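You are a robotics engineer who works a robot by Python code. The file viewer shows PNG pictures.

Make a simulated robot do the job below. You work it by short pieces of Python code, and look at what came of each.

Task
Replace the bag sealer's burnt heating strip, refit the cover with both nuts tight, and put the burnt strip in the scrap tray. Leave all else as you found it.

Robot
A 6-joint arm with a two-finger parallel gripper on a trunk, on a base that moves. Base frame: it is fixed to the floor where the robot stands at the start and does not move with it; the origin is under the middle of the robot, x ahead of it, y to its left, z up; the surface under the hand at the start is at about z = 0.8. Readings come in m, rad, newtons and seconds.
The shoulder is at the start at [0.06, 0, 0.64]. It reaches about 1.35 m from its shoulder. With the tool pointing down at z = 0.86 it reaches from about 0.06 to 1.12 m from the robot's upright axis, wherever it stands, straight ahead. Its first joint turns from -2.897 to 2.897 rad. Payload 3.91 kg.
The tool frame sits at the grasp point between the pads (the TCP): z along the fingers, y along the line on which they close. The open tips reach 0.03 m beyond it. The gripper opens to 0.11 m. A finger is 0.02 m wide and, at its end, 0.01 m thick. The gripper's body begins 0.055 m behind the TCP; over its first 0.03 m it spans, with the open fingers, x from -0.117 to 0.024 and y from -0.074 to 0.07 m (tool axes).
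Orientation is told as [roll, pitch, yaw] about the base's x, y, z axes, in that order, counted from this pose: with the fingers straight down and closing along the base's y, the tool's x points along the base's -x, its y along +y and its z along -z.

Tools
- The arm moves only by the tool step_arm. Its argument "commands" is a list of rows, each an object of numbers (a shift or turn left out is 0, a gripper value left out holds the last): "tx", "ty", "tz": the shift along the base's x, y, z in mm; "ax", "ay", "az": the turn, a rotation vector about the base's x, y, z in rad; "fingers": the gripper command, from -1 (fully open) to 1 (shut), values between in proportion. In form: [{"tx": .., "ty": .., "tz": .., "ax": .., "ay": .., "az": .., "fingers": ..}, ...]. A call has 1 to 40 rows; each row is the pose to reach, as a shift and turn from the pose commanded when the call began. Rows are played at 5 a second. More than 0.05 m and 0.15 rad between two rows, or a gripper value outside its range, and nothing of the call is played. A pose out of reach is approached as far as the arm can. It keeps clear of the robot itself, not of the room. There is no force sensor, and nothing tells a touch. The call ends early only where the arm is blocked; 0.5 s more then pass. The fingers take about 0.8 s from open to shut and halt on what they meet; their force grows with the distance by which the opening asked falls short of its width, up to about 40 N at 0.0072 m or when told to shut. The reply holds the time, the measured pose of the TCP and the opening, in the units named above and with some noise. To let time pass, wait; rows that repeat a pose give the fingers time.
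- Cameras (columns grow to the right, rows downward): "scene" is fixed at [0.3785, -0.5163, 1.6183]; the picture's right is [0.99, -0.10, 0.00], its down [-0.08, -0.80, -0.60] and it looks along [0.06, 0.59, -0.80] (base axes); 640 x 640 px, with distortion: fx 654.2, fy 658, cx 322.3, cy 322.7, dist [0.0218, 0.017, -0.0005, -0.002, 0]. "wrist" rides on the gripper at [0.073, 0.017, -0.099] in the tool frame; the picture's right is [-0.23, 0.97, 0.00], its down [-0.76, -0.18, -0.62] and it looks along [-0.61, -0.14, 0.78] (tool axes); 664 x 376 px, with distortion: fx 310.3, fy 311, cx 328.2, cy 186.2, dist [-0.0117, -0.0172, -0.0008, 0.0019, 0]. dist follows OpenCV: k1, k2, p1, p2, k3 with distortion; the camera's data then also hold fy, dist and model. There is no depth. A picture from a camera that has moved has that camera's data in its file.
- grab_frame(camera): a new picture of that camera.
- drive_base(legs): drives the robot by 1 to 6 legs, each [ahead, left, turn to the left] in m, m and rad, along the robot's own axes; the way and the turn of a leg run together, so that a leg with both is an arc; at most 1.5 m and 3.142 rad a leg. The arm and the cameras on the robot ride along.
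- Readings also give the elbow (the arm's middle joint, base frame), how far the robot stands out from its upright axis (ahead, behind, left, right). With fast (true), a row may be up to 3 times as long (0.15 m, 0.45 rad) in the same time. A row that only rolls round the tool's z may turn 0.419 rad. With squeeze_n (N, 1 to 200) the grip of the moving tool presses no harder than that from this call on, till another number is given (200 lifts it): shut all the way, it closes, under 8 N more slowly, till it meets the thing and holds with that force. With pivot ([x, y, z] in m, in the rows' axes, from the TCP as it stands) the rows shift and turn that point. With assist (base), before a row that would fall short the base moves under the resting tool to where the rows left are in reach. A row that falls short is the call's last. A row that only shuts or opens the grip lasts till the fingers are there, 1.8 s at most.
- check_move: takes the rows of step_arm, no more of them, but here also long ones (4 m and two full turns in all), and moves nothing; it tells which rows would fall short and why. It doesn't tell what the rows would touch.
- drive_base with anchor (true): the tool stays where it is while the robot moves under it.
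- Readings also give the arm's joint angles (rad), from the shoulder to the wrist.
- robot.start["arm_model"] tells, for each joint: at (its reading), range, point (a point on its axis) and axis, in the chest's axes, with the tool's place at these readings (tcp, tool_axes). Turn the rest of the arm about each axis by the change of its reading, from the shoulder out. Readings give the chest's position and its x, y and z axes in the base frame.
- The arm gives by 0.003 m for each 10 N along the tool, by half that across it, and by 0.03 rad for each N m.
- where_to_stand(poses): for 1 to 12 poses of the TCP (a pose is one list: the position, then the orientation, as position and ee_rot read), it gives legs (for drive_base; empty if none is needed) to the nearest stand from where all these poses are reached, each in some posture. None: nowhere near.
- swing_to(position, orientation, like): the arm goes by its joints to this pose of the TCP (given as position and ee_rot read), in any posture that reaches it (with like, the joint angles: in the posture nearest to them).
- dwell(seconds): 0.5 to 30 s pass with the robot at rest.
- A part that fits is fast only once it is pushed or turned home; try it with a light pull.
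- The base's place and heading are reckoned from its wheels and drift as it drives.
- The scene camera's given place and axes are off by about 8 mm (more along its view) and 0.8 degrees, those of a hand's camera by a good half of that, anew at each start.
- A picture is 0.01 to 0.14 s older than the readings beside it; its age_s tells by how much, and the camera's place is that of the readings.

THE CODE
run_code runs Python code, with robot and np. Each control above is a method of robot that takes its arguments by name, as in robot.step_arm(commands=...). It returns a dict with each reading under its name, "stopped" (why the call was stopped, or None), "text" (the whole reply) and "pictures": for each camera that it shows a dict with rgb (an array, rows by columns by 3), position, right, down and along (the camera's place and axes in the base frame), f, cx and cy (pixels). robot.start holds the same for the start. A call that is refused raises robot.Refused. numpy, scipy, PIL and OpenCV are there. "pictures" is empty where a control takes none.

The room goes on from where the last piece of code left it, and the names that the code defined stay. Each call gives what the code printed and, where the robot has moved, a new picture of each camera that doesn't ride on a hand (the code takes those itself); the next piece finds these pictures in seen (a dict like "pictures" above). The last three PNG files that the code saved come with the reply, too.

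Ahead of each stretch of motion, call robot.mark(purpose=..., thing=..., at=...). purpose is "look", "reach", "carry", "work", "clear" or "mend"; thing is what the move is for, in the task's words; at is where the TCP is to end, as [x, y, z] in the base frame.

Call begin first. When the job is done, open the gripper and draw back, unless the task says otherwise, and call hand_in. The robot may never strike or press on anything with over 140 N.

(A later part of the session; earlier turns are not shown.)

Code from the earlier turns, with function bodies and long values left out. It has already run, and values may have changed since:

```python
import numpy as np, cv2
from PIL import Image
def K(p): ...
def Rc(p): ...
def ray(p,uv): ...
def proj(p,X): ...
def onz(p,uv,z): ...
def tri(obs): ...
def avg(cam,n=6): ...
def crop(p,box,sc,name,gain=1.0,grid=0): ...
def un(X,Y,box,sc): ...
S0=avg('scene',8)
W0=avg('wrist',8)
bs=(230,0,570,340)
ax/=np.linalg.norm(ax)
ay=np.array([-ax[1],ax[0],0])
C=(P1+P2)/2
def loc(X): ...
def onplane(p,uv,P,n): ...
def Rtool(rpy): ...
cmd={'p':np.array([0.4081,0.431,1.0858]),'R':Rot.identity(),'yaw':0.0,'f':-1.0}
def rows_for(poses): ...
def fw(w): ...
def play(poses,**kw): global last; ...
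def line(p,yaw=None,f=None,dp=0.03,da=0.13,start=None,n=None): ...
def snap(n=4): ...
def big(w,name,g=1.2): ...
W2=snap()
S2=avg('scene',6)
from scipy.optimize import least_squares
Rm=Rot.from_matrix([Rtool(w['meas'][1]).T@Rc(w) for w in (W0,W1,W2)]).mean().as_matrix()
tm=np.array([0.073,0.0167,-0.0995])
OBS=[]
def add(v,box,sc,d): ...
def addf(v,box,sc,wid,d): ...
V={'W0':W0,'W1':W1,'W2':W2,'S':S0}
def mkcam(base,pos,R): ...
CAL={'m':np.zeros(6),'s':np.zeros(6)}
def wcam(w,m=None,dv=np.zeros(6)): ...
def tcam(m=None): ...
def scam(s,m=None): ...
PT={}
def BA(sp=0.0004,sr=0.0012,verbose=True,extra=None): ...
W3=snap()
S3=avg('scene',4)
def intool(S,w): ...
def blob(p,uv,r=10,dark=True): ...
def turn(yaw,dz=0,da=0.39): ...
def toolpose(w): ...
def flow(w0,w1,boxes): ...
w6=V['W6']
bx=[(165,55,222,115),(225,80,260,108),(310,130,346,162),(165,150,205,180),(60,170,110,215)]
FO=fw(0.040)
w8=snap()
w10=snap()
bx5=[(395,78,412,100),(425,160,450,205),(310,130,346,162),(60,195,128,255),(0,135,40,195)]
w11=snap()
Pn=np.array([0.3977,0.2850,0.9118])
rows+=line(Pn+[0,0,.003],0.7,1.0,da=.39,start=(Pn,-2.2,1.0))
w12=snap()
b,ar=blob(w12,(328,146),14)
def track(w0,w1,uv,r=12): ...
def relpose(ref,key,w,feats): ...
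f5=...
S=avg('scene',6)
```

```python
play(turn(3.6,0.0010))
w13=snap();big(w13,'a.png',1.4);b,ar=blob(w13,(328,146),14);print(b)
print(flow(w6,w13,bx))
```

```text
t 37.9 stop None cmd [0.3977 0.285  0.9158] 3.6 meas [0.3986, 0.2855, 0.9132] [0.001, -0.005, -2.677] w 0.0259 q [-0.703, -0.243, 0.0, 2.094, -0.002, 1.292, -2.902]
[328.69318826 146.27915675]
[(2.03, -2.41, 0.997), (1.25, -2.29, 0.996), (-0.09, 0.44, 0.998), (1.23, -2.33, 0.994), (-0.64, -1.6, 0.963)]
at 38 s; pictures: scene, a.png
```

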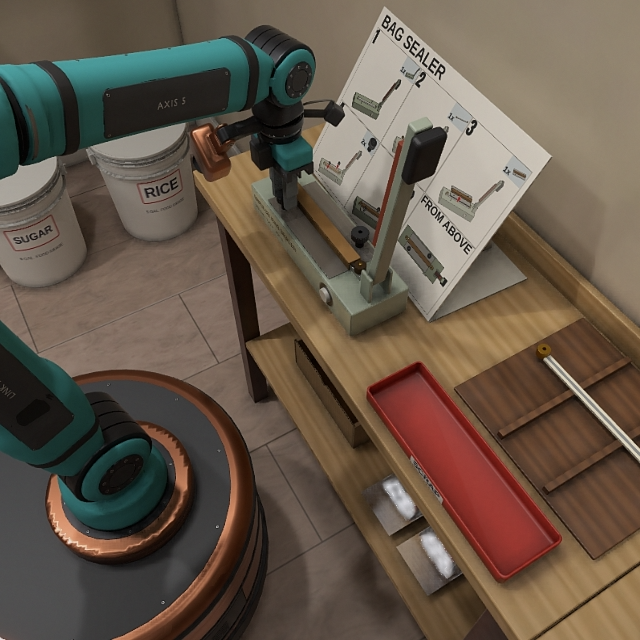

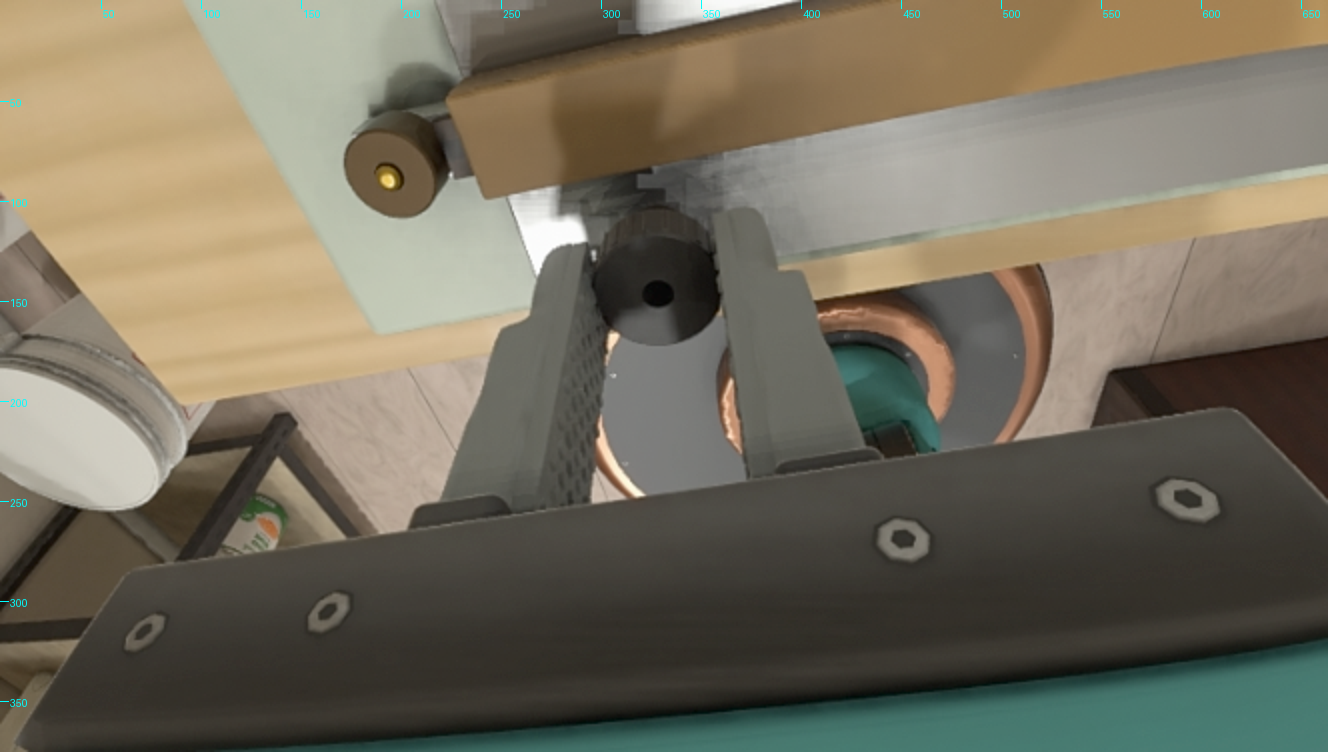

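```python
Pn=np.array([0.3977,0.2851,0.9127])
rows=[(Pn+[0,0,.0003],3.6,1.0),(Pn,3.6,FO)]+line(Pn,-2.2,FO,da=.39,start=(Pn,3.6,FO))+[(Pn,-2.2,1.0)]
rows+=line(Pn+[0,0,.003],0.7,1.0,da=.39,start=(Pn,-2.2,1.0))
play(rows)
w14=snap();big(w14,'a.png',1.4)
print(relpose(V['W5'],'W5',w14,f5[:-2]))
```

```text
t 44.3 stop None cmd [0.3977 0.2851 0.9157] 0.7 meas [0.3973, 0.2847, 0.9158] [-0.002, 0.002, 0.7] w 0.026 q [-0.703, -0.244, 0.0, 2.089, -0.002, 1.297, 0.003]
Traceback (most recent call last):
  File "code22", line 7, in <module>
    print(relpose(V['W5'],'W5',w14,f5[:-2]))
          ~~~~~~~^^^^^^^^^^^^^^^^^^^^^^^^^^
  File "code20", line 9, in relpose
    c=wcam(ref,dv=CAL['dv'][key]);X=[onz(c,(u,v),z) for u,v,z in feats];uv=[track(ref,w,(u,v))[0] for u,v,z in feats]
                                                                            ~~~~~^^^^^^^^^^^^^
  File "code20", line 6, in track
    cc,M=cv2.findTransformECC(T,c,M,cv2.MOTION_TRANSLATION,(3,100,1e-5),None,3)
         ~~~~~~~~~~~~~~~~~~~~^^^^^^^^^^^^^^^^^^^^^^^^^^^^^^^^^^^^^^^^^^^^^^^^^^
cv2.error: OpenCV(4.12.0) /io/opencv/modules/video/src/ecc.cpp:589: error: (-7:Iterations do not converge) The algorithm stopped before its convergence. The correlation is going to be minimized. Images may be uncorrelated or non-overlapped in function 'findTransformECC'
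at 44 s; pictures: scene, a.png
```

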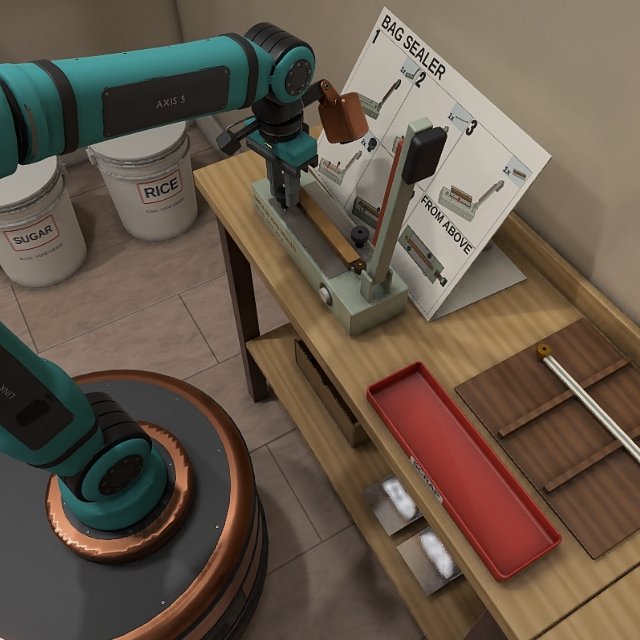

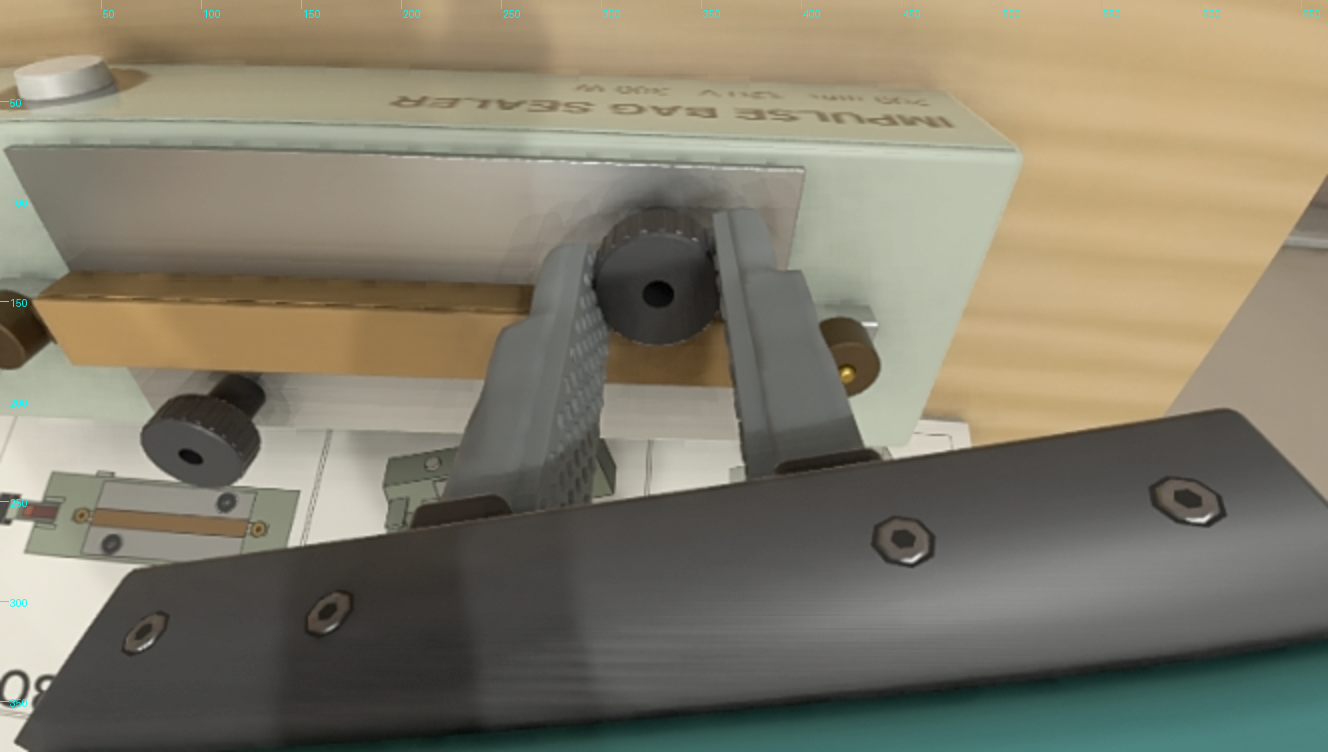

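```python
S14=avg('scene',6);S14['w']=w14
def frame():
    global ax,ay,C
    ax=(PT['pin2']-PT['pin1'])+(PT['C3']-PT['C1'])+(PT['R3']-PT['R1'])+(PT['R4']-PT['R2']);ax[2]=0;ax/=np.linalg.norm(ax);ay=np.array([-ax[1],ax[0],0]);C=(PT['pin1']+PT['pin2'])/2;C[2]=0
frame();TH=np.arctan2(ax[1],ax[0]);print(C,TH)
def G(u,v,z): return C+u*ax+v*ay+np.array([0,0,z])
for k in PT: print(k,loc(PT[k]))
from scipy.interpolate import PchipInterpolator
def path(way,dp=0.03,da=0.13):
    # way: list of (pos,yaw,f); smooth curve through the waypoints
    W=[np.r_[cmd['p'],cmd['yaw'],cmd['f']]]
    for p,y,f in way: W.append(np.r_[p,W[-1][3] if y is None else y,W[-1][4] if f is None else f])
    W=np.array(W);d=np.maximum(np.maximum(np.linalg.norm(np.diff(W[:,:3],axis=0),axis=1)/dp,np.abs(np.diff(W[:,3]))/da),1)
    s=np.r_[0,np.cumsum(d)];I=PchipInterpolator(s,W);n=int(np.ceil(s[-1]))
    while True:
        Q=I(np.linspace(0,s[-1],n+1))
        if np.linalg.norm(np.diff(Q[:,:3],axis=0),axis=1).max()<0.047 and np.abs(np.diff(Q[:,3])).max()<0.145: break
        n+=1
    return [(q[:3],q[3],float(np.clip(q[4],-1,1))) for q in Q[1:]]
PA=G(-0.222,-0.045,0)
robot.mark(purpose='carry',thing='left cover nut',at=[float(PA[0]),float(PA[1]),0.848])
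p0=cmd['p'].copy()
play(path([(p0+[0,0,.012],.7,None),(p0+[0,0,.03],.7,None),(G(-0.13,-0.04,0.952),.65,None),(G(-0.205,-0.045,0.935),.6,None),(PA+[0,0,.885],.6,None)],dp=0.025))
w=snap();V['W7']=w;big(w,'a.png',1.2)
crop(V['W5'],(440,20,664,240),5,'b.png',1.3,grid=10)
crop(V['W0'],(290,0,460,180),6,'c.png',1.3,grid=10)
```

```text
[0.45283908 0.23944053 0.        ] -1.1323368011891013
C1 [-0.0993 -0.0451  0.8615]
C2 [-0.0997  0.0457  0.8617]
C3 [ 0.0997 -0.0448  0.8608]
G1 [-0.0655  0.085   0.8104]
R1 [-0.0993 -0.0101  0.8763]
R2 [-0.0996  0.0109  0.876 ]
R3 [ 0.0997 -0.0099  0.8757]
R4 [0.0993 0.0109 0.8765]
nutA [-0.0648 -0.0305  0.8905]
nutB [0.0645 0.031  0.8909]
pin1 [-1.147e-01  3.000e-04  8.824e-01]
pin2 [ 1.147e-01 -3.000e-04  8.828e-01]
t 46.9 stop None cmd [0.3178 0.4213 0.885 ] 0.6 meas [0.3177, 0.4229, 0.885] [0.002, -0.001, 0.599] w 0.026 q [-1.023, -0.141, 0.0, 2.058, 0.0, 1.223, 0.424]
at 47 s; pictures: scene, a.png, b.png, c.png
```

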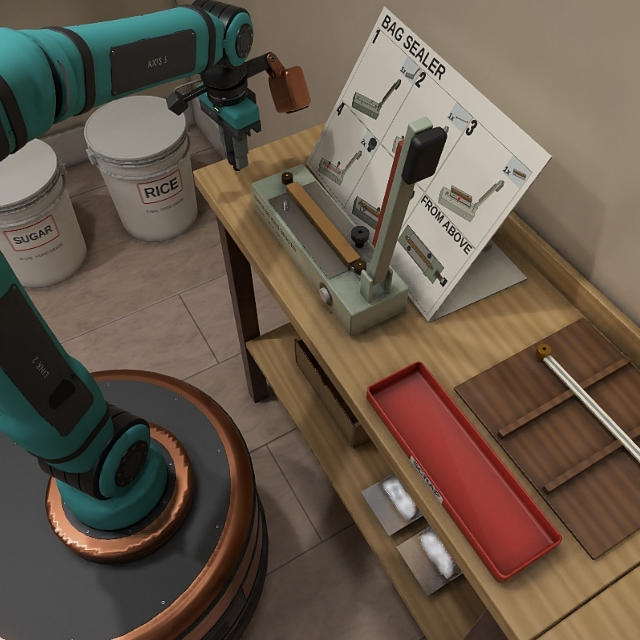

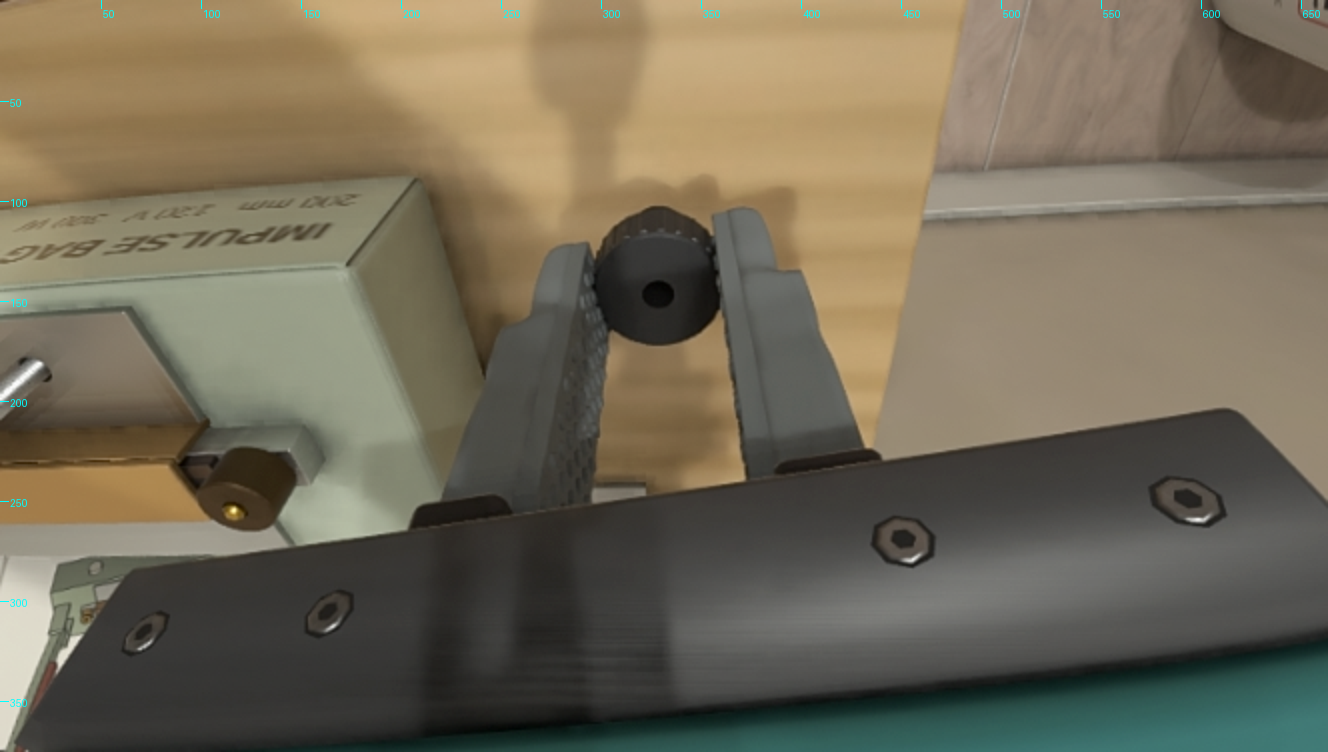

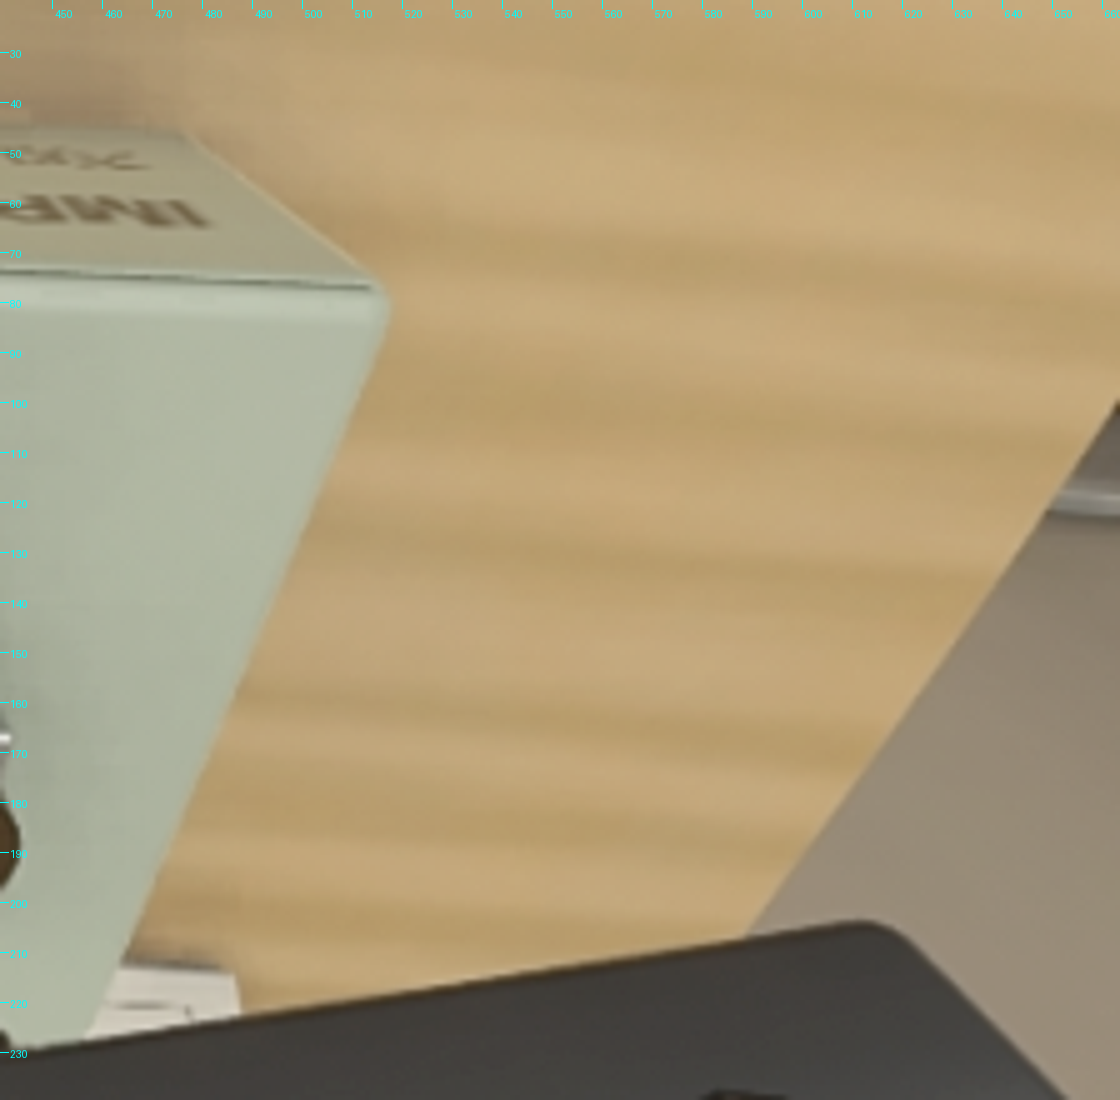

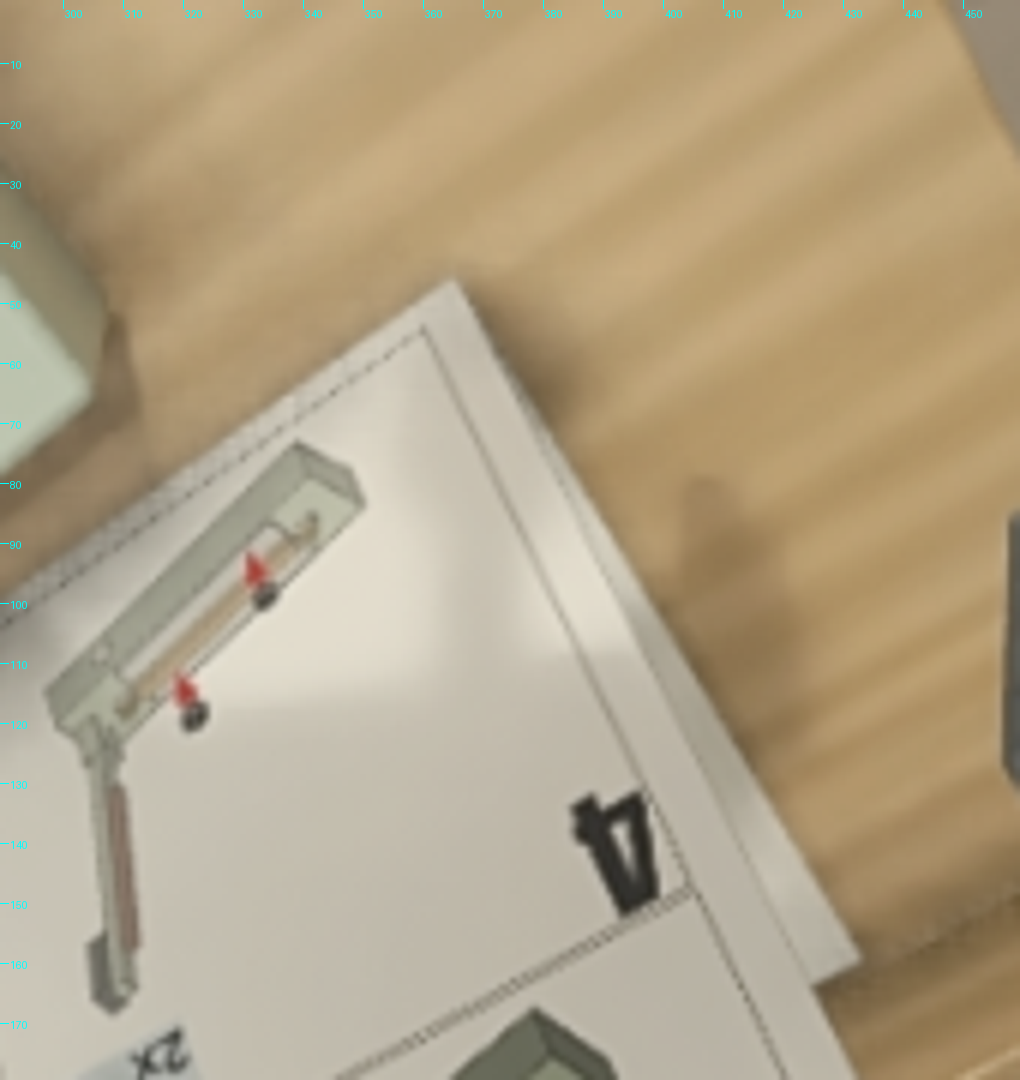

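```python
S15=avg('scene',6);S15['w']=V['W7']
add('W0',(290,0),6,dict(SBL=(452,277),SD=(424,328)))
add('W5',(440,20),5,dict(SBL=(233,973),SD=(188,1007)))
add('W7',(0,0),2,dict(SBL=(646,484),C1=(131,311),pin1=(232,512)))
BA(sp=0.0005,sr=0.0012,verbose=False)
print(PT['SBL'],PT['SD'],PT['C1'])
def cam(k): return wcam(V[k],dv=CAL['dv'].get(k,np.zeros(6))) if k[0]=='W' else scam(V[k])
for z in (.796,.799,.802,.805):
    print(z,[loc(onz(cam(k),uv,z))[0] for k,uv in [('W5',un(1115,403,(440,20),5)),('W5',un(747,933,(440,20),5)),('W7',un(965,5,(0,0),2)),('W7',un(877,447,(0,0),2)),('W0',un(940,2,(290,0),6)),('W6',un(5,207,(0,0),2)),('W6',un(170,400,(0,0),2))]])
crop(V['W7'],(0,130,200,280),6,'a.png',1.3,grid=10)
crop(S15,(255,160,325,230),12,'b.png',1.6)
```

```text
[0.44345783 0.46515477 0.80218588] [0.45006515 0.45810323 0.80829286] [0.36977506 0.31044335 0.86100132]
0.796 [np.float64(-0.304), np.float64(-0.3038), np.float64(-0.3031), np.float64(-0.3051), np.float64(-0.3029), np.float64(-0.3059), np.float64(-0.3049)]
0.799 [np.float64(-0.3005), np.float64(-0.3003), np.float64(-0.3019), np.float64(-0.3038), np.float64(-0.3024), np.float64(-0.3022), np.float64(-0.3013)]
0.802 [np.float64(-0.297), np.float64(-0.2968), np.float64(-0.3006), np.float64(-0.3025), np.float64(-0.3019), np.float64(-0.2985), np.float64(-0.2976)]
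0.805 [np.float64(-0.2935), np.float64(-0.2933), np.float64(-0.2993), np.float64(-0.3012), np.float64(-0.3013), np.float64(-0.2948), np.float64(-0.2939)]
at 47 s; pictures: a.png, b.png
```

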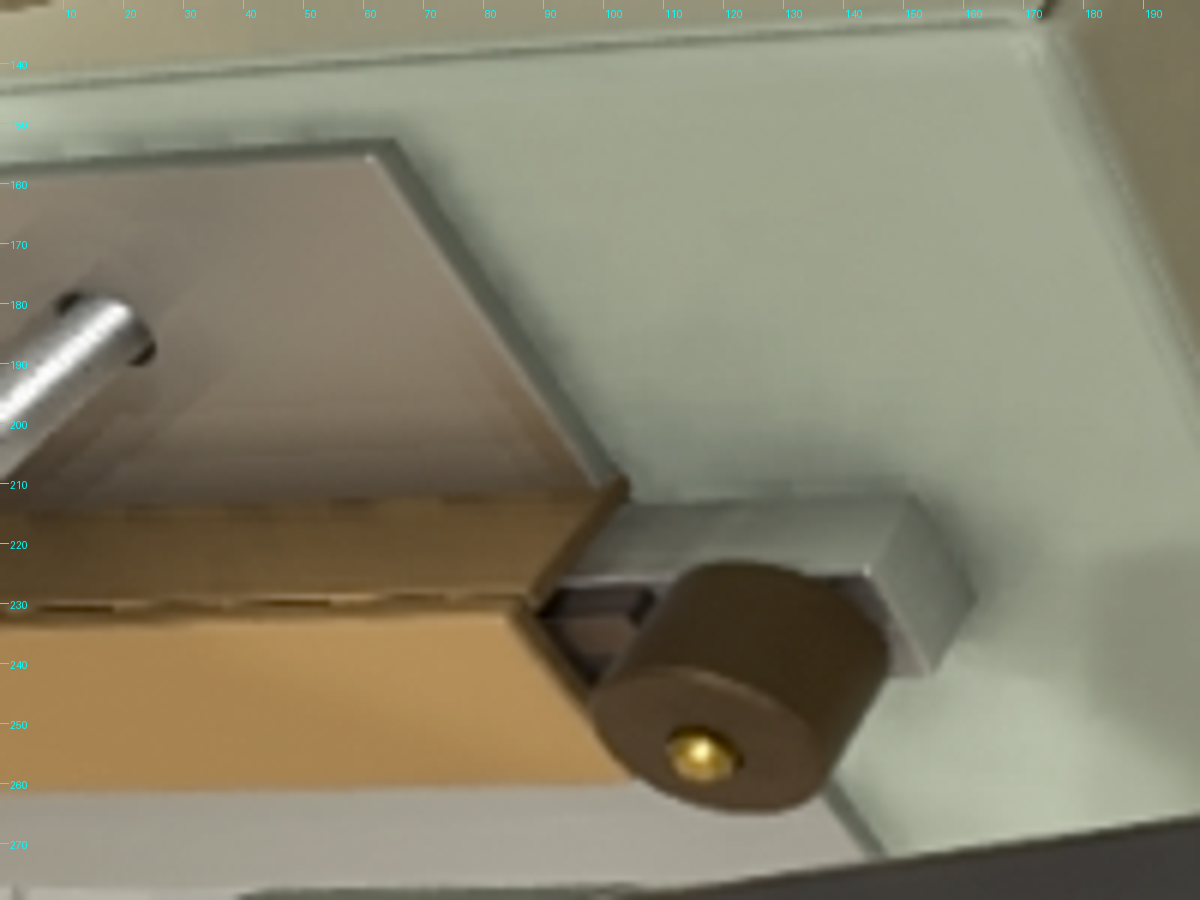

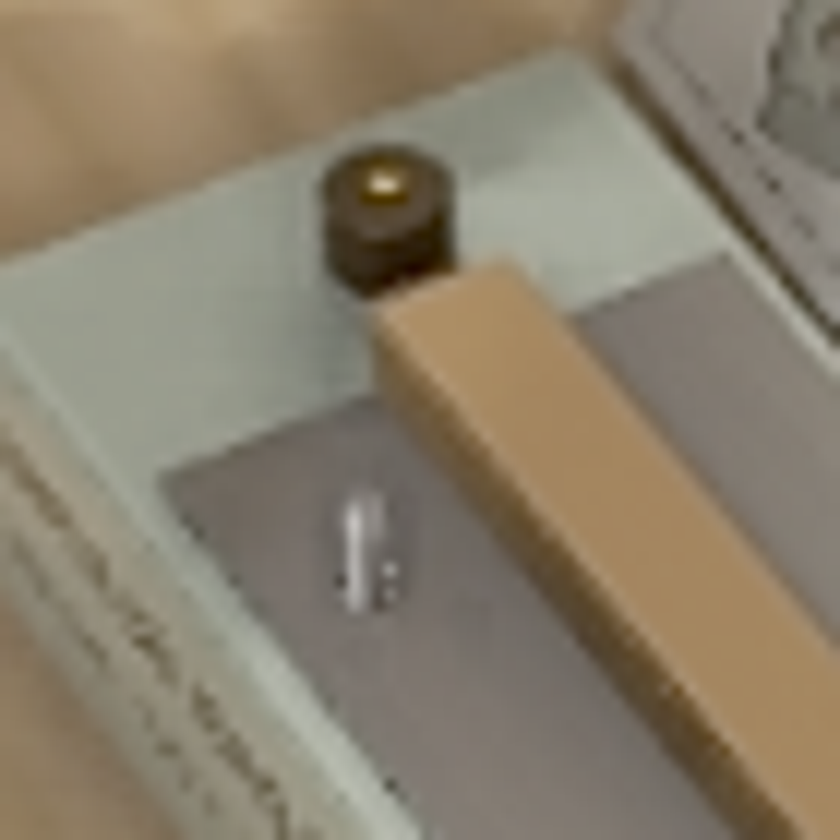

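```python
OBS[:]=[o for o in OBS if not(o[0]=='W7' and o[1] in('C1','pin1'))]
add('W7',(0,130),6,dict(C1=(373,157),pin1=(703,755)))
play(line(PA+[0,0,.855],dp=0.016)+[(PA+[0,0,.850],.6,1.),(PA+[0,0,.8475],.6,1.),(PA+[0,0,.8455],.6,1.)])
w=snap();V['W8']=w;big(w,'a.png',1.2);print(blob(w,(328,146),14),blob(V['W7'],(328,146),14))
Rt=Rc(w)@Rm.T;print(w['position']-Rt@tm)
S=avg('scene',6);crop(S,(200,130,290,220),10,'b.png',1.6)
```

```text
t 48.2 stop None cmd [0.3178 0.4213 0.8455] 0.6 meas [0.3176, 0.4219, 0.8475] [0.004, 0.001, 0.6] w 0.026 q [-1.023, -0.122, 0.0, 2.112, 0.002, 1.147, 0.422]
(array([328.82199034, 146.70721071]), np.float64(139.58695652173915)) (array([328.74900204, 146.54395112]), np.float64(155.37974683544303))
[0.31723191 0.42196891 0.84554619]
at 48 s; pictures: scene, a.png, b.png
```

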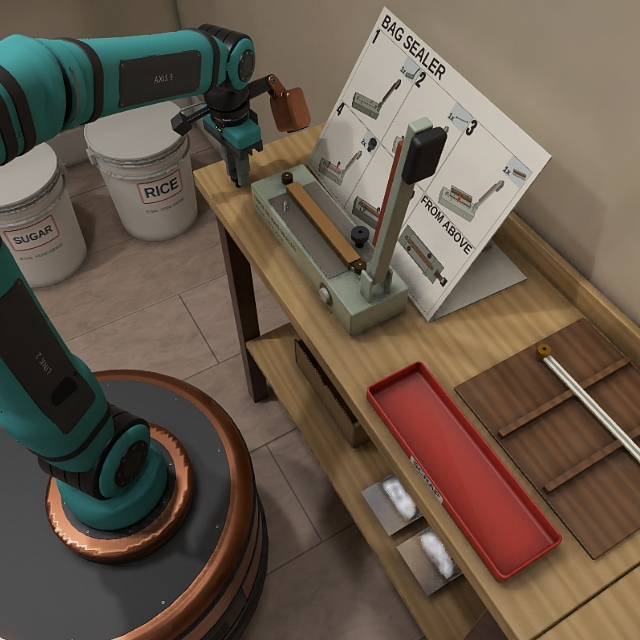

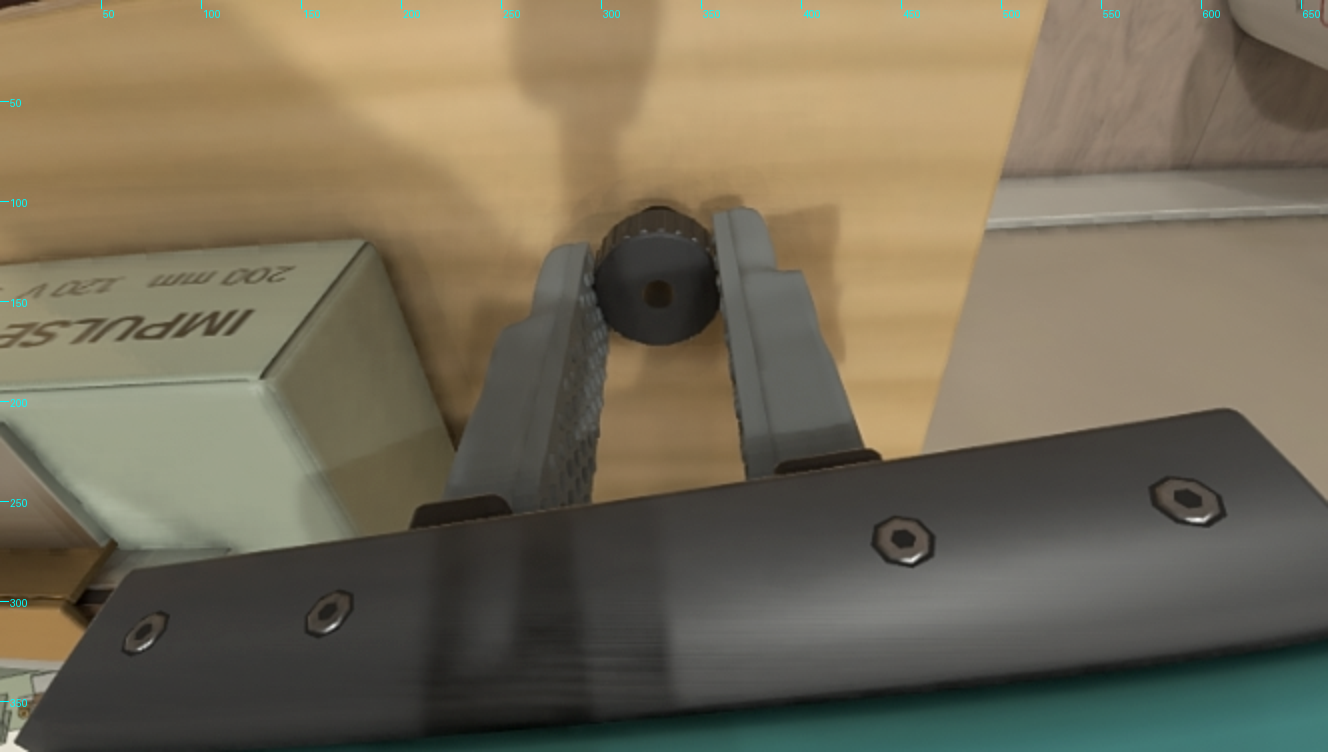

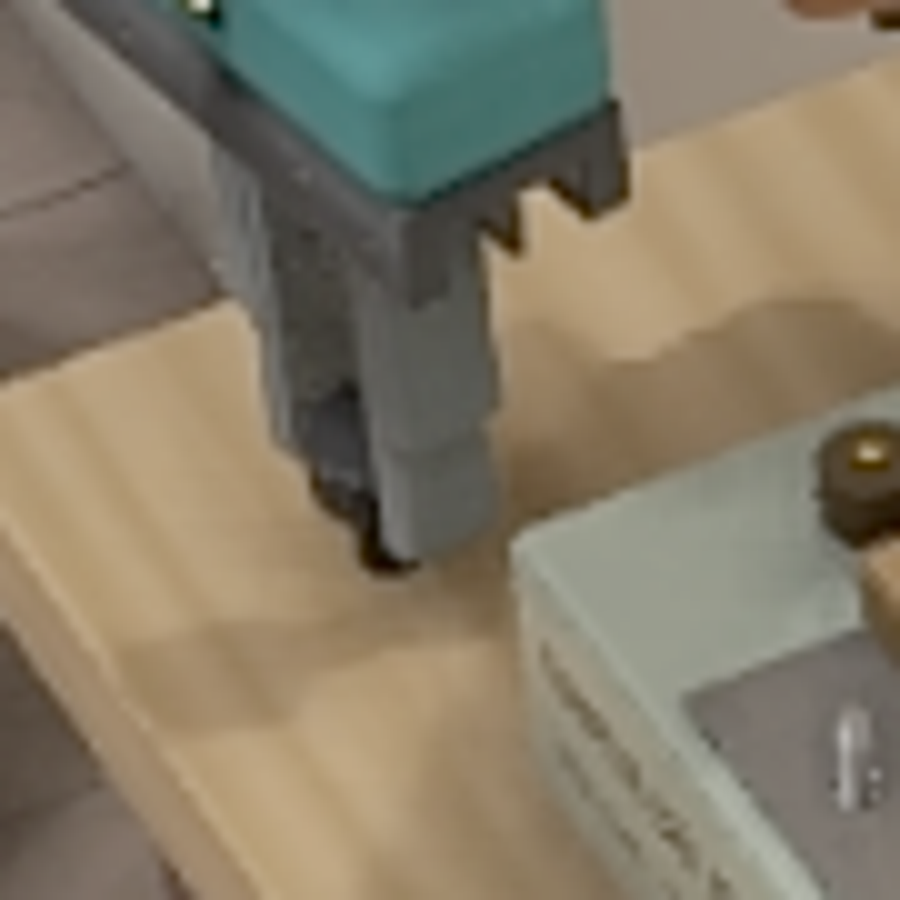

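```python
S16=S;S16['w']=V['W8'];S2['w']=W2;S3['w']=W3
BA(sp=0.0005,sr=0.0012,verbose=False)
def omask(S):
    hsv=cv2.cvtColor(S['rgb'],cv2.COLOR_RGB2HSV);r,g,b=[S['rgb'][...,i].astype(float) for i in range(3)]
    m=((r>1.5*g)&(r>1.9*b)&(r>40)).astype(np.uint8)
    c=intool(S,S['w']);uv=proj(c,[-0.095,-0.035,-0.085])[0]
    yy,xx=np.mgrid[:640,:640];m[np.hypot(xx-uv[0],yy-uv[1])>48]=0
    m=cv2.morphologyEx(m,cv2.MORPH_OPEN,np.ones((3,3)))
    n,L,st,_=cv2.connectedComponentsWithStats(m);i=1+np.argmax(st[1:,4]);pts_=np.argwhere(L==i)[:,::-1]
    h=np.zeros((640,640),np.uint8);cv2.fillConvexPoly(h,cv2.convexHull(pts_),1);return h,c,uv
SS=[S2,S3,S14,S15,S16];ims=[];Ms=[]
for S_ in SS:
    h,c,uv=omask(S_);Ms.append((h,c));im=S_['rgb'].copy();cs,_=cv2.findContours(h,0,1);cv2.drawContours(im,cs,-1,(0,255,0),1)
    u,v=uv.astype(int);ims.append(cv2.resize(im[max(v-55,0):v+55,u-55:u+55],(440,440),interpolation=cv2.INTER_CUBIC))
ims.append(ims[0]*0)
Image.fromarray(np.vstack([np.hstack(ims[:3]),np.hstack(ims[3:])])).save('a.png')
g=np.mgrid[-0.17:-0.04:0.002,-0.11:0.04:0.002,-0.17:-0.02:0.002].reshape(3,-1).T;ok=np.ones(len(g),bool)
for h,c in Ms:
    h=cv2.dilate(h,np.ones((3,3),np.uint8));uv=proj(c,g).round().astype(int).clip(0,639);ok&=h[uv[:,1],uv[:,0]]>0
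H=g[ok]
for z in np.arange(-0.15,-0.03,0.01):
    q=H[np.abs(H[:,2]-z)<0.0025]
    if len(q): r=np.hypot(q[:,0],q[:,1]);a=np.degrees(np.arctan2(q[:,1],-q[:,0]));print(round(z,3),'x',q[:,0].min().round(3),'y',q[:,1].min().round(3),q[:,1].max().round(3),'rmax',r.max().round(3),'at',a[r.argmax()].round(),'ang',a[r>.09].min().round() if (r>.09).any() else None,a[r>.09].max().round() if (r>.09).any() else None)
c=scam(S0)
BL=onz(c,un(307,650,bs,4),0.802);BR=onz(c,un(795,1285,bs,4),0.802);e=(BR-BL)/np.linalg.norm(BR-BL)
TL=onplane(c,un(618,27,bs,4),BL,e);TR=onplane(c,un(1290,627,bs,4),BR,e);print(loc(BL),loc(BR),loc(TL),loc(TR),loc(PT['SBL']),loc(PT['G1']),loc(PT['SD']),np.linalg.norm(TL-BL),np.linalg.norm(BR-BL))
X,er=tri([(cam('W0'),un(692,888,(290,0),6)),(c,un(453,407,bs,4))]);print(loc(X),er)
X,er=tri([(cam('W0'),un(1285,1043,(40,0),5)),(c,un(403,520,(300,40),5))]);print(loc(X),er)
for k,a in {'red top':(683,570),'red bot':(575,985)}.items(): print(k,loc(onplane(c,un(*a,bs,4),C-0.006*ay,ay)))
print(loc(tri([(cam('W0'),un(110,473,(0,0),2)),(c,un(575,985,bs,4))])[0]))
```

```text
-0.13 x -0.114 y -0.044 -0.002 rmax 0.121 at -20.0 ang -24.0 -1.0
-0.12 x -0.124 y -0.052 0.006 rmax 0.129 at -16.0 ang -31.0 3.0
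-0.11 x -0.134 y -0.06 0.008 rmax 0.136 at -10.0 ang -35.0 4.0
-0.1 x -0.144 y -0.068 0.008 rmax 0.144 at -2.0 ang -40.0 5.0
-0.09 x -0.148 y -0.074 0.008 rmax 0.148 at -3.0 ang -44.0 5.0
-0.08 x -0.146 y -0.076 0.008 rmax 0.146 at -5.0 ang -47.0 5.0
-0.07 x -0.138 y -0.068 0.002 rmax 0.139 at -7.0 ang -39.0 1.0
-0.06 x -0.132 y -0.058 -0.006 rmax 0.134 at -9.0 ang -31.0 -3.0
-0.05 x -0.124 y -0.046 -0.012 rmax 0.127 at -12.0 ang -24.0 -6.0
-0.04 x -0.116 y -0.034 -0.02 rmax 0.118 at -12.0 ang -17.0 -10.0
[-0.2121  0.0918  0.802 ] [0.2096 0.0713 0.802 ] [-0.205   0.2389  1.0635] [0.2169 0.2202 1.0641] [-0.2083  0.0874  0.8025] [-0.0655  0.085   0.8103] [-0.199   0.0903  0.8087] 0.3001067345612324 0.42223860878337527
[-0.195   0.1583  0.9205] [np.float64(0.00038054116214754076), np.float64(0.00038054116214739737)]
[-0.0615  0.1497  0.9245] [np.float64(0.0005864844418587081), np.float64(0.000586484441858484)]
red top [ 0.1832 -0.006   1.1526]
red bot [ 0.1519 -0.006   0.9584]
[ 0.1517 -0.0037  0.9583]
at 48 s; pictures: a.png
```

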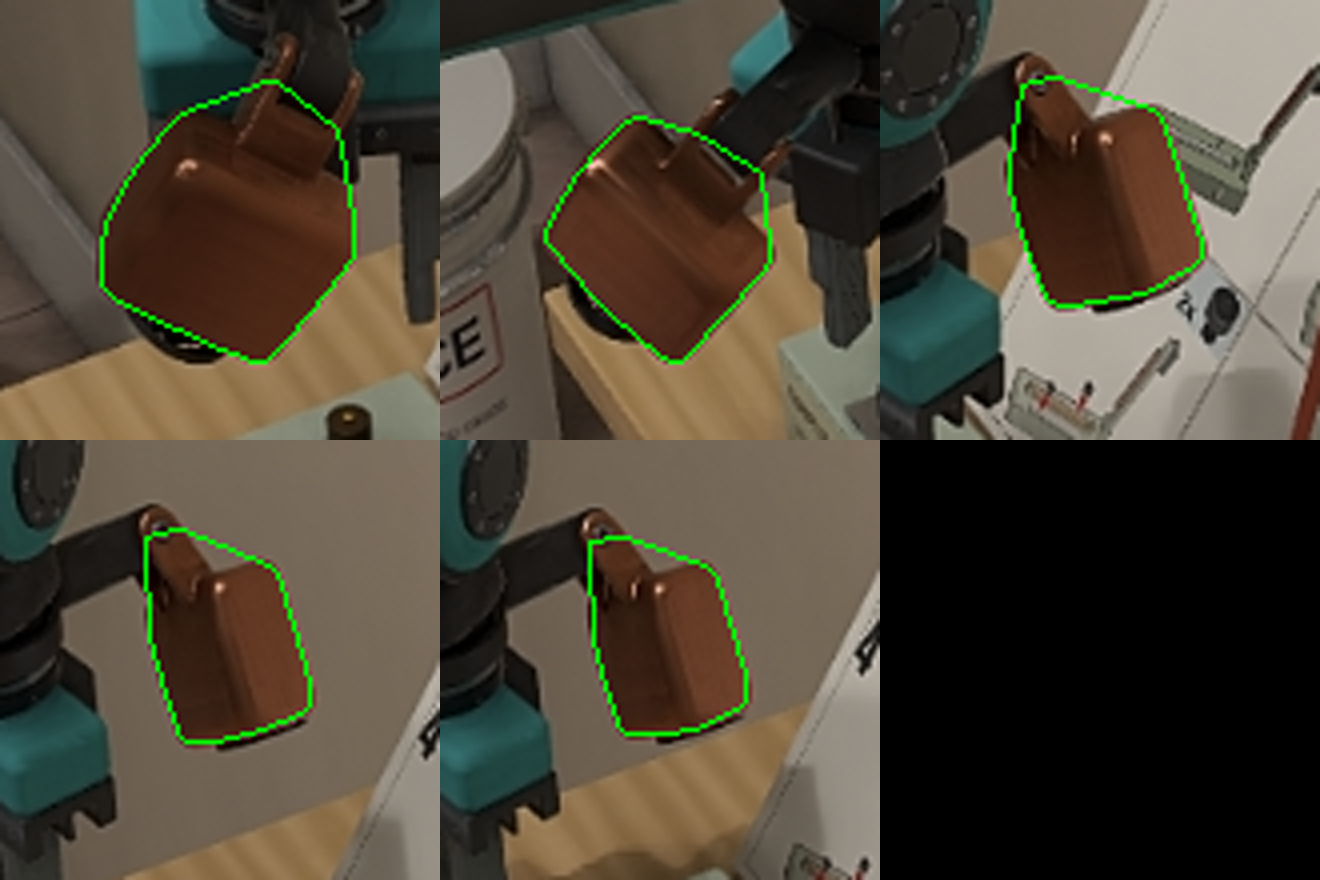

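```python
ims=[]
for S_ in (S3,S14,S15):
    c=intool(S_,S_['w']);uv=proj(c,[0.07,0.017,-0.11])[0];u,v=uv.astype(int)
    im=(255*(S_['rgb']/255.)**.6).astype(np.uint8)[v-30:v+30,u-30:u+30];im=cv2.resize(im,(540,540),interpolation=cv2.INTER_CUBIC)
    # model: a box behind the lens
    cc=tm;B_=[cc+Rm@np.array([a*.018,b*.014,d]) for a in(-1,1) for b in(-1,1) for d in(0,-.022)]
    q=((proj(c,B_)-[u-30,v-30]+.5)*9).astype(int)
    for i in range(8):
        for j in range(i):
            if bin(i^j).count('1')==1: cv2.line(im,tuple(map(int,q[i])),tuple(map(int,q[j])),(0,255,0),1)
    ims.append(im)
print([(np.hypot(*b[:2]).round(3),b[2].round(3)) for b in B_])
Image.fromarray(np.hstack(ims)).save('a.png')
c0=intool(S0,W0)
for a in [(800,10),(826,38),(997,32),(910,52)]:
    print([onplane(c0,un(*a,(200,0),6),np.array([0,y,0]),np.array([0,1.,0])).round(3) for y in(-0.03,-0.05,-0.07)])
```

```text
[(np.float64(0.088), np.float64(-0.091)), (np.float64(0.101), np.float64(-0.108)), (np.float64(0.066), np.float64(-0.108)), (np.float64(0.08), np.float64(-0.125)), (np.float64(0.088), np.float64(-0.091)), (np.float64(0.101), np.float64(-0.108)), (np.float64(0.066), np.float64(-0.108)), (np.float64(0.08), np.float64(-0.125))]
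[array([-0.077, -0.03 , -0.054]), array([-0.074, -0.05 , -0.064]), array([-0.072, -0.07 , -0.075])]
[array([-0.083, -0.03 , -0.047]), array([-0.081, -0.05 , -0.058]), array([-0.078, -0.07 , -0.068])]
[array([-0.124, -0.03 , -0.047]), array([-0.121, -0.05 , -0.057]), array([-0.117, -0.07 , -0.068])]
[array([-0.103, -0.03 , -0.043]), array([-0.1  , -0.05 , -0.054]), array([-0.098, -0.07 , -0.064])]
at 48 s; pictures: a.png
```

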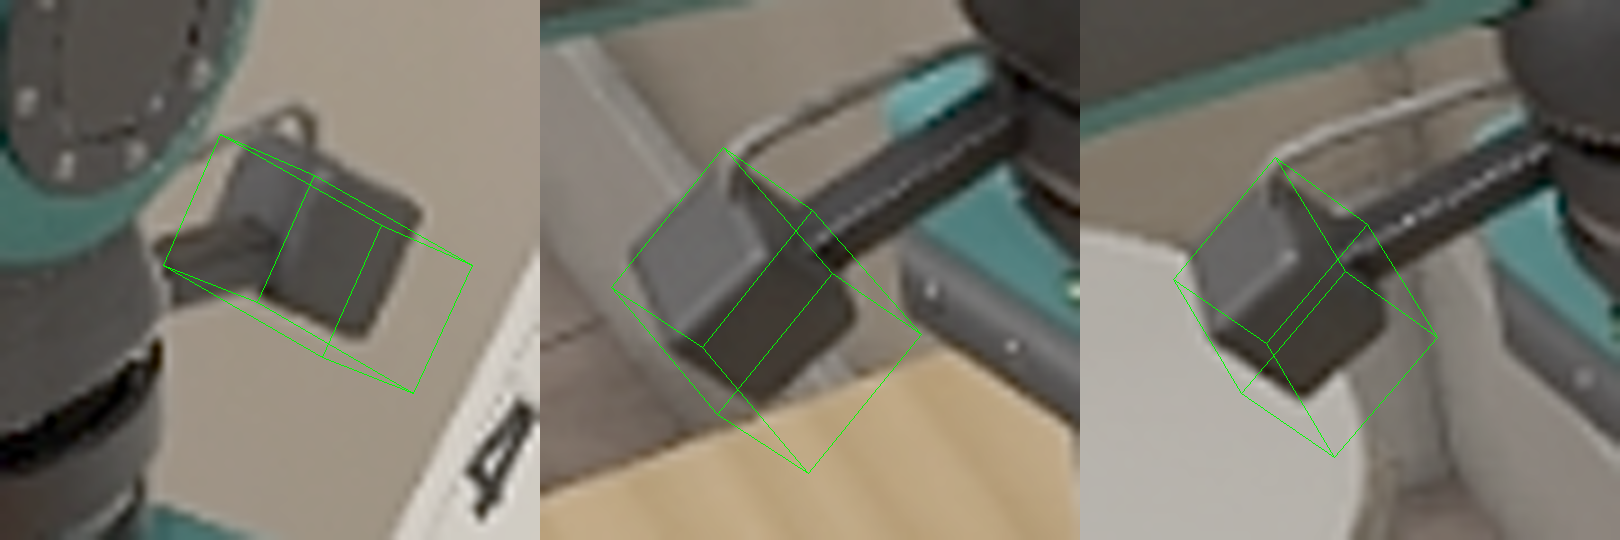

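```python
from scipy.spatial import ConvexHull
Hh=H[H[:,0]>=-0.119];Hh=Hh[ConvexHull(Hh).vertices]
th=np.linspace(0,2*np.pi,16,endpoint=False)
lens=np.array([-0.1,-0.05,-0.056])+0.021*(np.outer(np.cos(th),[1,0,0])+np.outer(np.sin(th),[0,.77,.64]))
def dens(P,n=6):
    hull=ConvexHull(P);out=[P]
    for s_ in hull.simplices:
        for a in range(n+1):
            for b in range(n+1-a): out.append((P[s_[0]]*a+P[s_[1]]*b+P[s_[2]]*(n-a-b))[None]/n)
    return np.unique(np.vstack(out).round(3),axis=0)
def boxp(x,y,z): return np.array([[a,b,c] for a in x for b in y for c in z],float)
PARTS={'housing':dens(np.vstack([Hh,lens])),'cam':dens(np.array([tm+Rm@np.array([a*.012,b*.012,d]) for a in(-1,1) for b in(-1,1) for d in(0,-.022)])),
 'body':dens(boxp((-.024,.024),(-.062,.062),(-.055,-.105)),10),
 'wrist':np.array([[.058*np.cos(t),.058*np.sin(t),z] for t in np.linspace(0,6.28,36) for z in np.arange(-.26,-.13,.01)])}
LEV={'u0':0.1518,'k':0.161}
def d_lever(Q):
    k=LEV['k'];n=1/np.hypot(1,k);a=(Q[:,0]-LEV['u0']-k*(Q[:,2]-0.958))*n;v=np.abs(Q[:,1]);z=Q[:,2]
    def bd(a0,a1,hv,z0,z1): return np.sqrt(np.maximum(np.maximum(a0-a,a-a1),0)**2+np.maximum(v-hv,0)**2+np.maximum(np.maximum(z0-z,z-z1),0)**2)
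    return np.minimum.reduce([bd(0,.006,.007,.955,1.16),bd(.005,.03,.013,.87,1.2),bd(.025,.05,.025,1.11,1.2),bd(-.002,.04,.022,.86,.91)])
def d_sheet(Q):
    a=(0.1497-0.047*(Q[:,0]+0.0615)+0.567*(Q[:,2]-0.9245)-Q[:,1])/np.sqrt(1+.047**2+.567**2)
    ou=np.maximum(np.maximum(-0.213-Q[:,0],Q[:,0]-0.218),0);oz=np.maximum(Q[:,2]-1.066,0)
    return np.sqrt(np.maximum(a,0)**2+ou**2+oz**2)
def clear(poses,show=True):
    best={}
    for i,(p,yaw,f) in enumerate(poses):
        Rt=Rtool([0,0,yaw])
        for k,P in PARTS.items():
            X=P@Rt.T+p-C;Q=np.c_[X@ax,X@ay,X[:,2]]
            for o,fn in(('lever',d_lever),('sheet',d_sheet)):
                d=fn(Q).min()
                if d<best.get((k,o),(9,))[0]: best[(k,o)]=(round(float(d),4),i,round(float(yaw),2))
    print({k:v for k,v in best.items() if v[0]<0.04})
NB=np.r_[PT['nutB'][:2],0.910]
clear([(NB,y,1) for y in np.arange(-.3,3.4,.03)])
for y in(-.5,-.4,-.3): clear([(NB,y,1)])
rows=[(cmd['p']+[0,0,.0008],.6,fw(0.030)),(cmd['p']+[0,0,.0008],.6,fw(.042))]
keep=dict(cmd);cmd.update(p=rows[-1][0],f=rows[-1][2])
rows+=path([(PA+[0,0,.875],.6,None),(G(-0.205,-0.04,0.925),.45,None),(G(-0.13,-0.02,0.96),.1,None),(G(-0.02,0.005,0.965),-.25,None)],dp=0.03)
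cmd.update(keep);clear(rows)
robot.mark(purpose='clear',thing='left cover nut',at=[float(PA[0]),float(PA[1]),0.875])
play(rows[:3])
robot.mark(purpose='reach',thing='right cover nut',at=NB.tolist())
play(rows[3:])
w=snap();V['W9']=w;big(w,'a.png',1.3)
S17=avg('scene',6);S17['w']=w
```

```text
{('housing', 'lever'): (0.0198, 0, -0.3), ('housing', 'sheet'): (0.0044, 36, 0.78), ('cam', 'lever'): (0.0014, 80, 2.1), ('body', 'lever'): (0.0248, 108, 2.94)}
{('housing', 'lever'): (0.0024, 0, -0.5), ('body', 'lever'): (0.032, 0, -0.5)}
{('housing', 'lever'): (0.0112, 0, -0.4), ('body', 'lever'): (0.0287, 0, -0.4)}
{('housing', 'lever'): (0.0198, 0, -0.3), ('body', 'lever'): (0.026, 0, -0.3)}
{}
t 49.8 stop None cmd [0.3178 0.4213 0.8732] 0.6 meas [0.3187, 0.4213, 0.8745] [0.001, 0.002, 0.6] w 0.0417 q [-1.023, -0.136, 0.0, 2.073, 0.002, 1.203, 0.422]
t 52.0 stop None cmd [0.4489 0.2597 0.965 ] -0.25 meas [0.4489, 0.2596, 0.9658] [0.004, 0.002, -0.247] w 0.0417 q [-0.588, -0.213, 0.0, 1.974, 0.003, 1.379, 0.834]
at 52 s; pictures: scene, a.png
```

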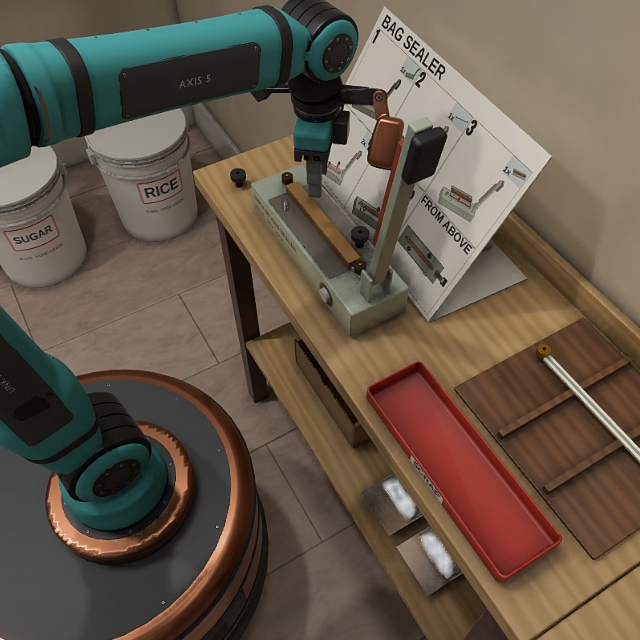

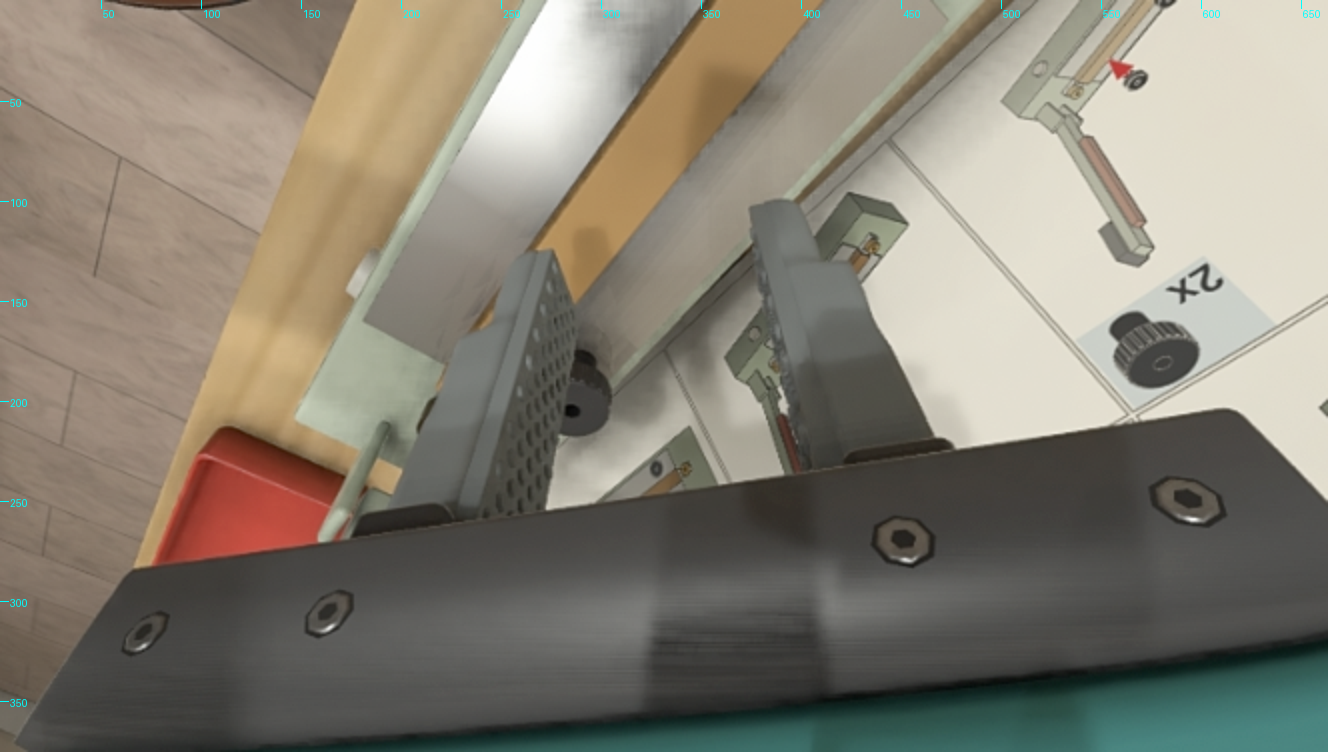

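```python
crop(S17,(330,70,420,180),10,'a.png',1.5,grid=10)
crop(V['W9'],(170,130,400,250),6,'b.png',1.4,grid=10)
crop(V['W9'],(420,50,640,230),6,'c.png',1.0,grid=10)
c=intool(S17,S17['w'])
uv=(proj(c,PARTS['housing'])-[330,70]+.5)*10
im=np.array(Image.open('a.png'));cv2.polylines(im,[cv2.convexHull(uv.astype(np.int32))],True,(0,255,0),1);Image.fromarray(im).save('a.png')
```

```text
at 52 s; pictures: b.png, c.png, a.png
```

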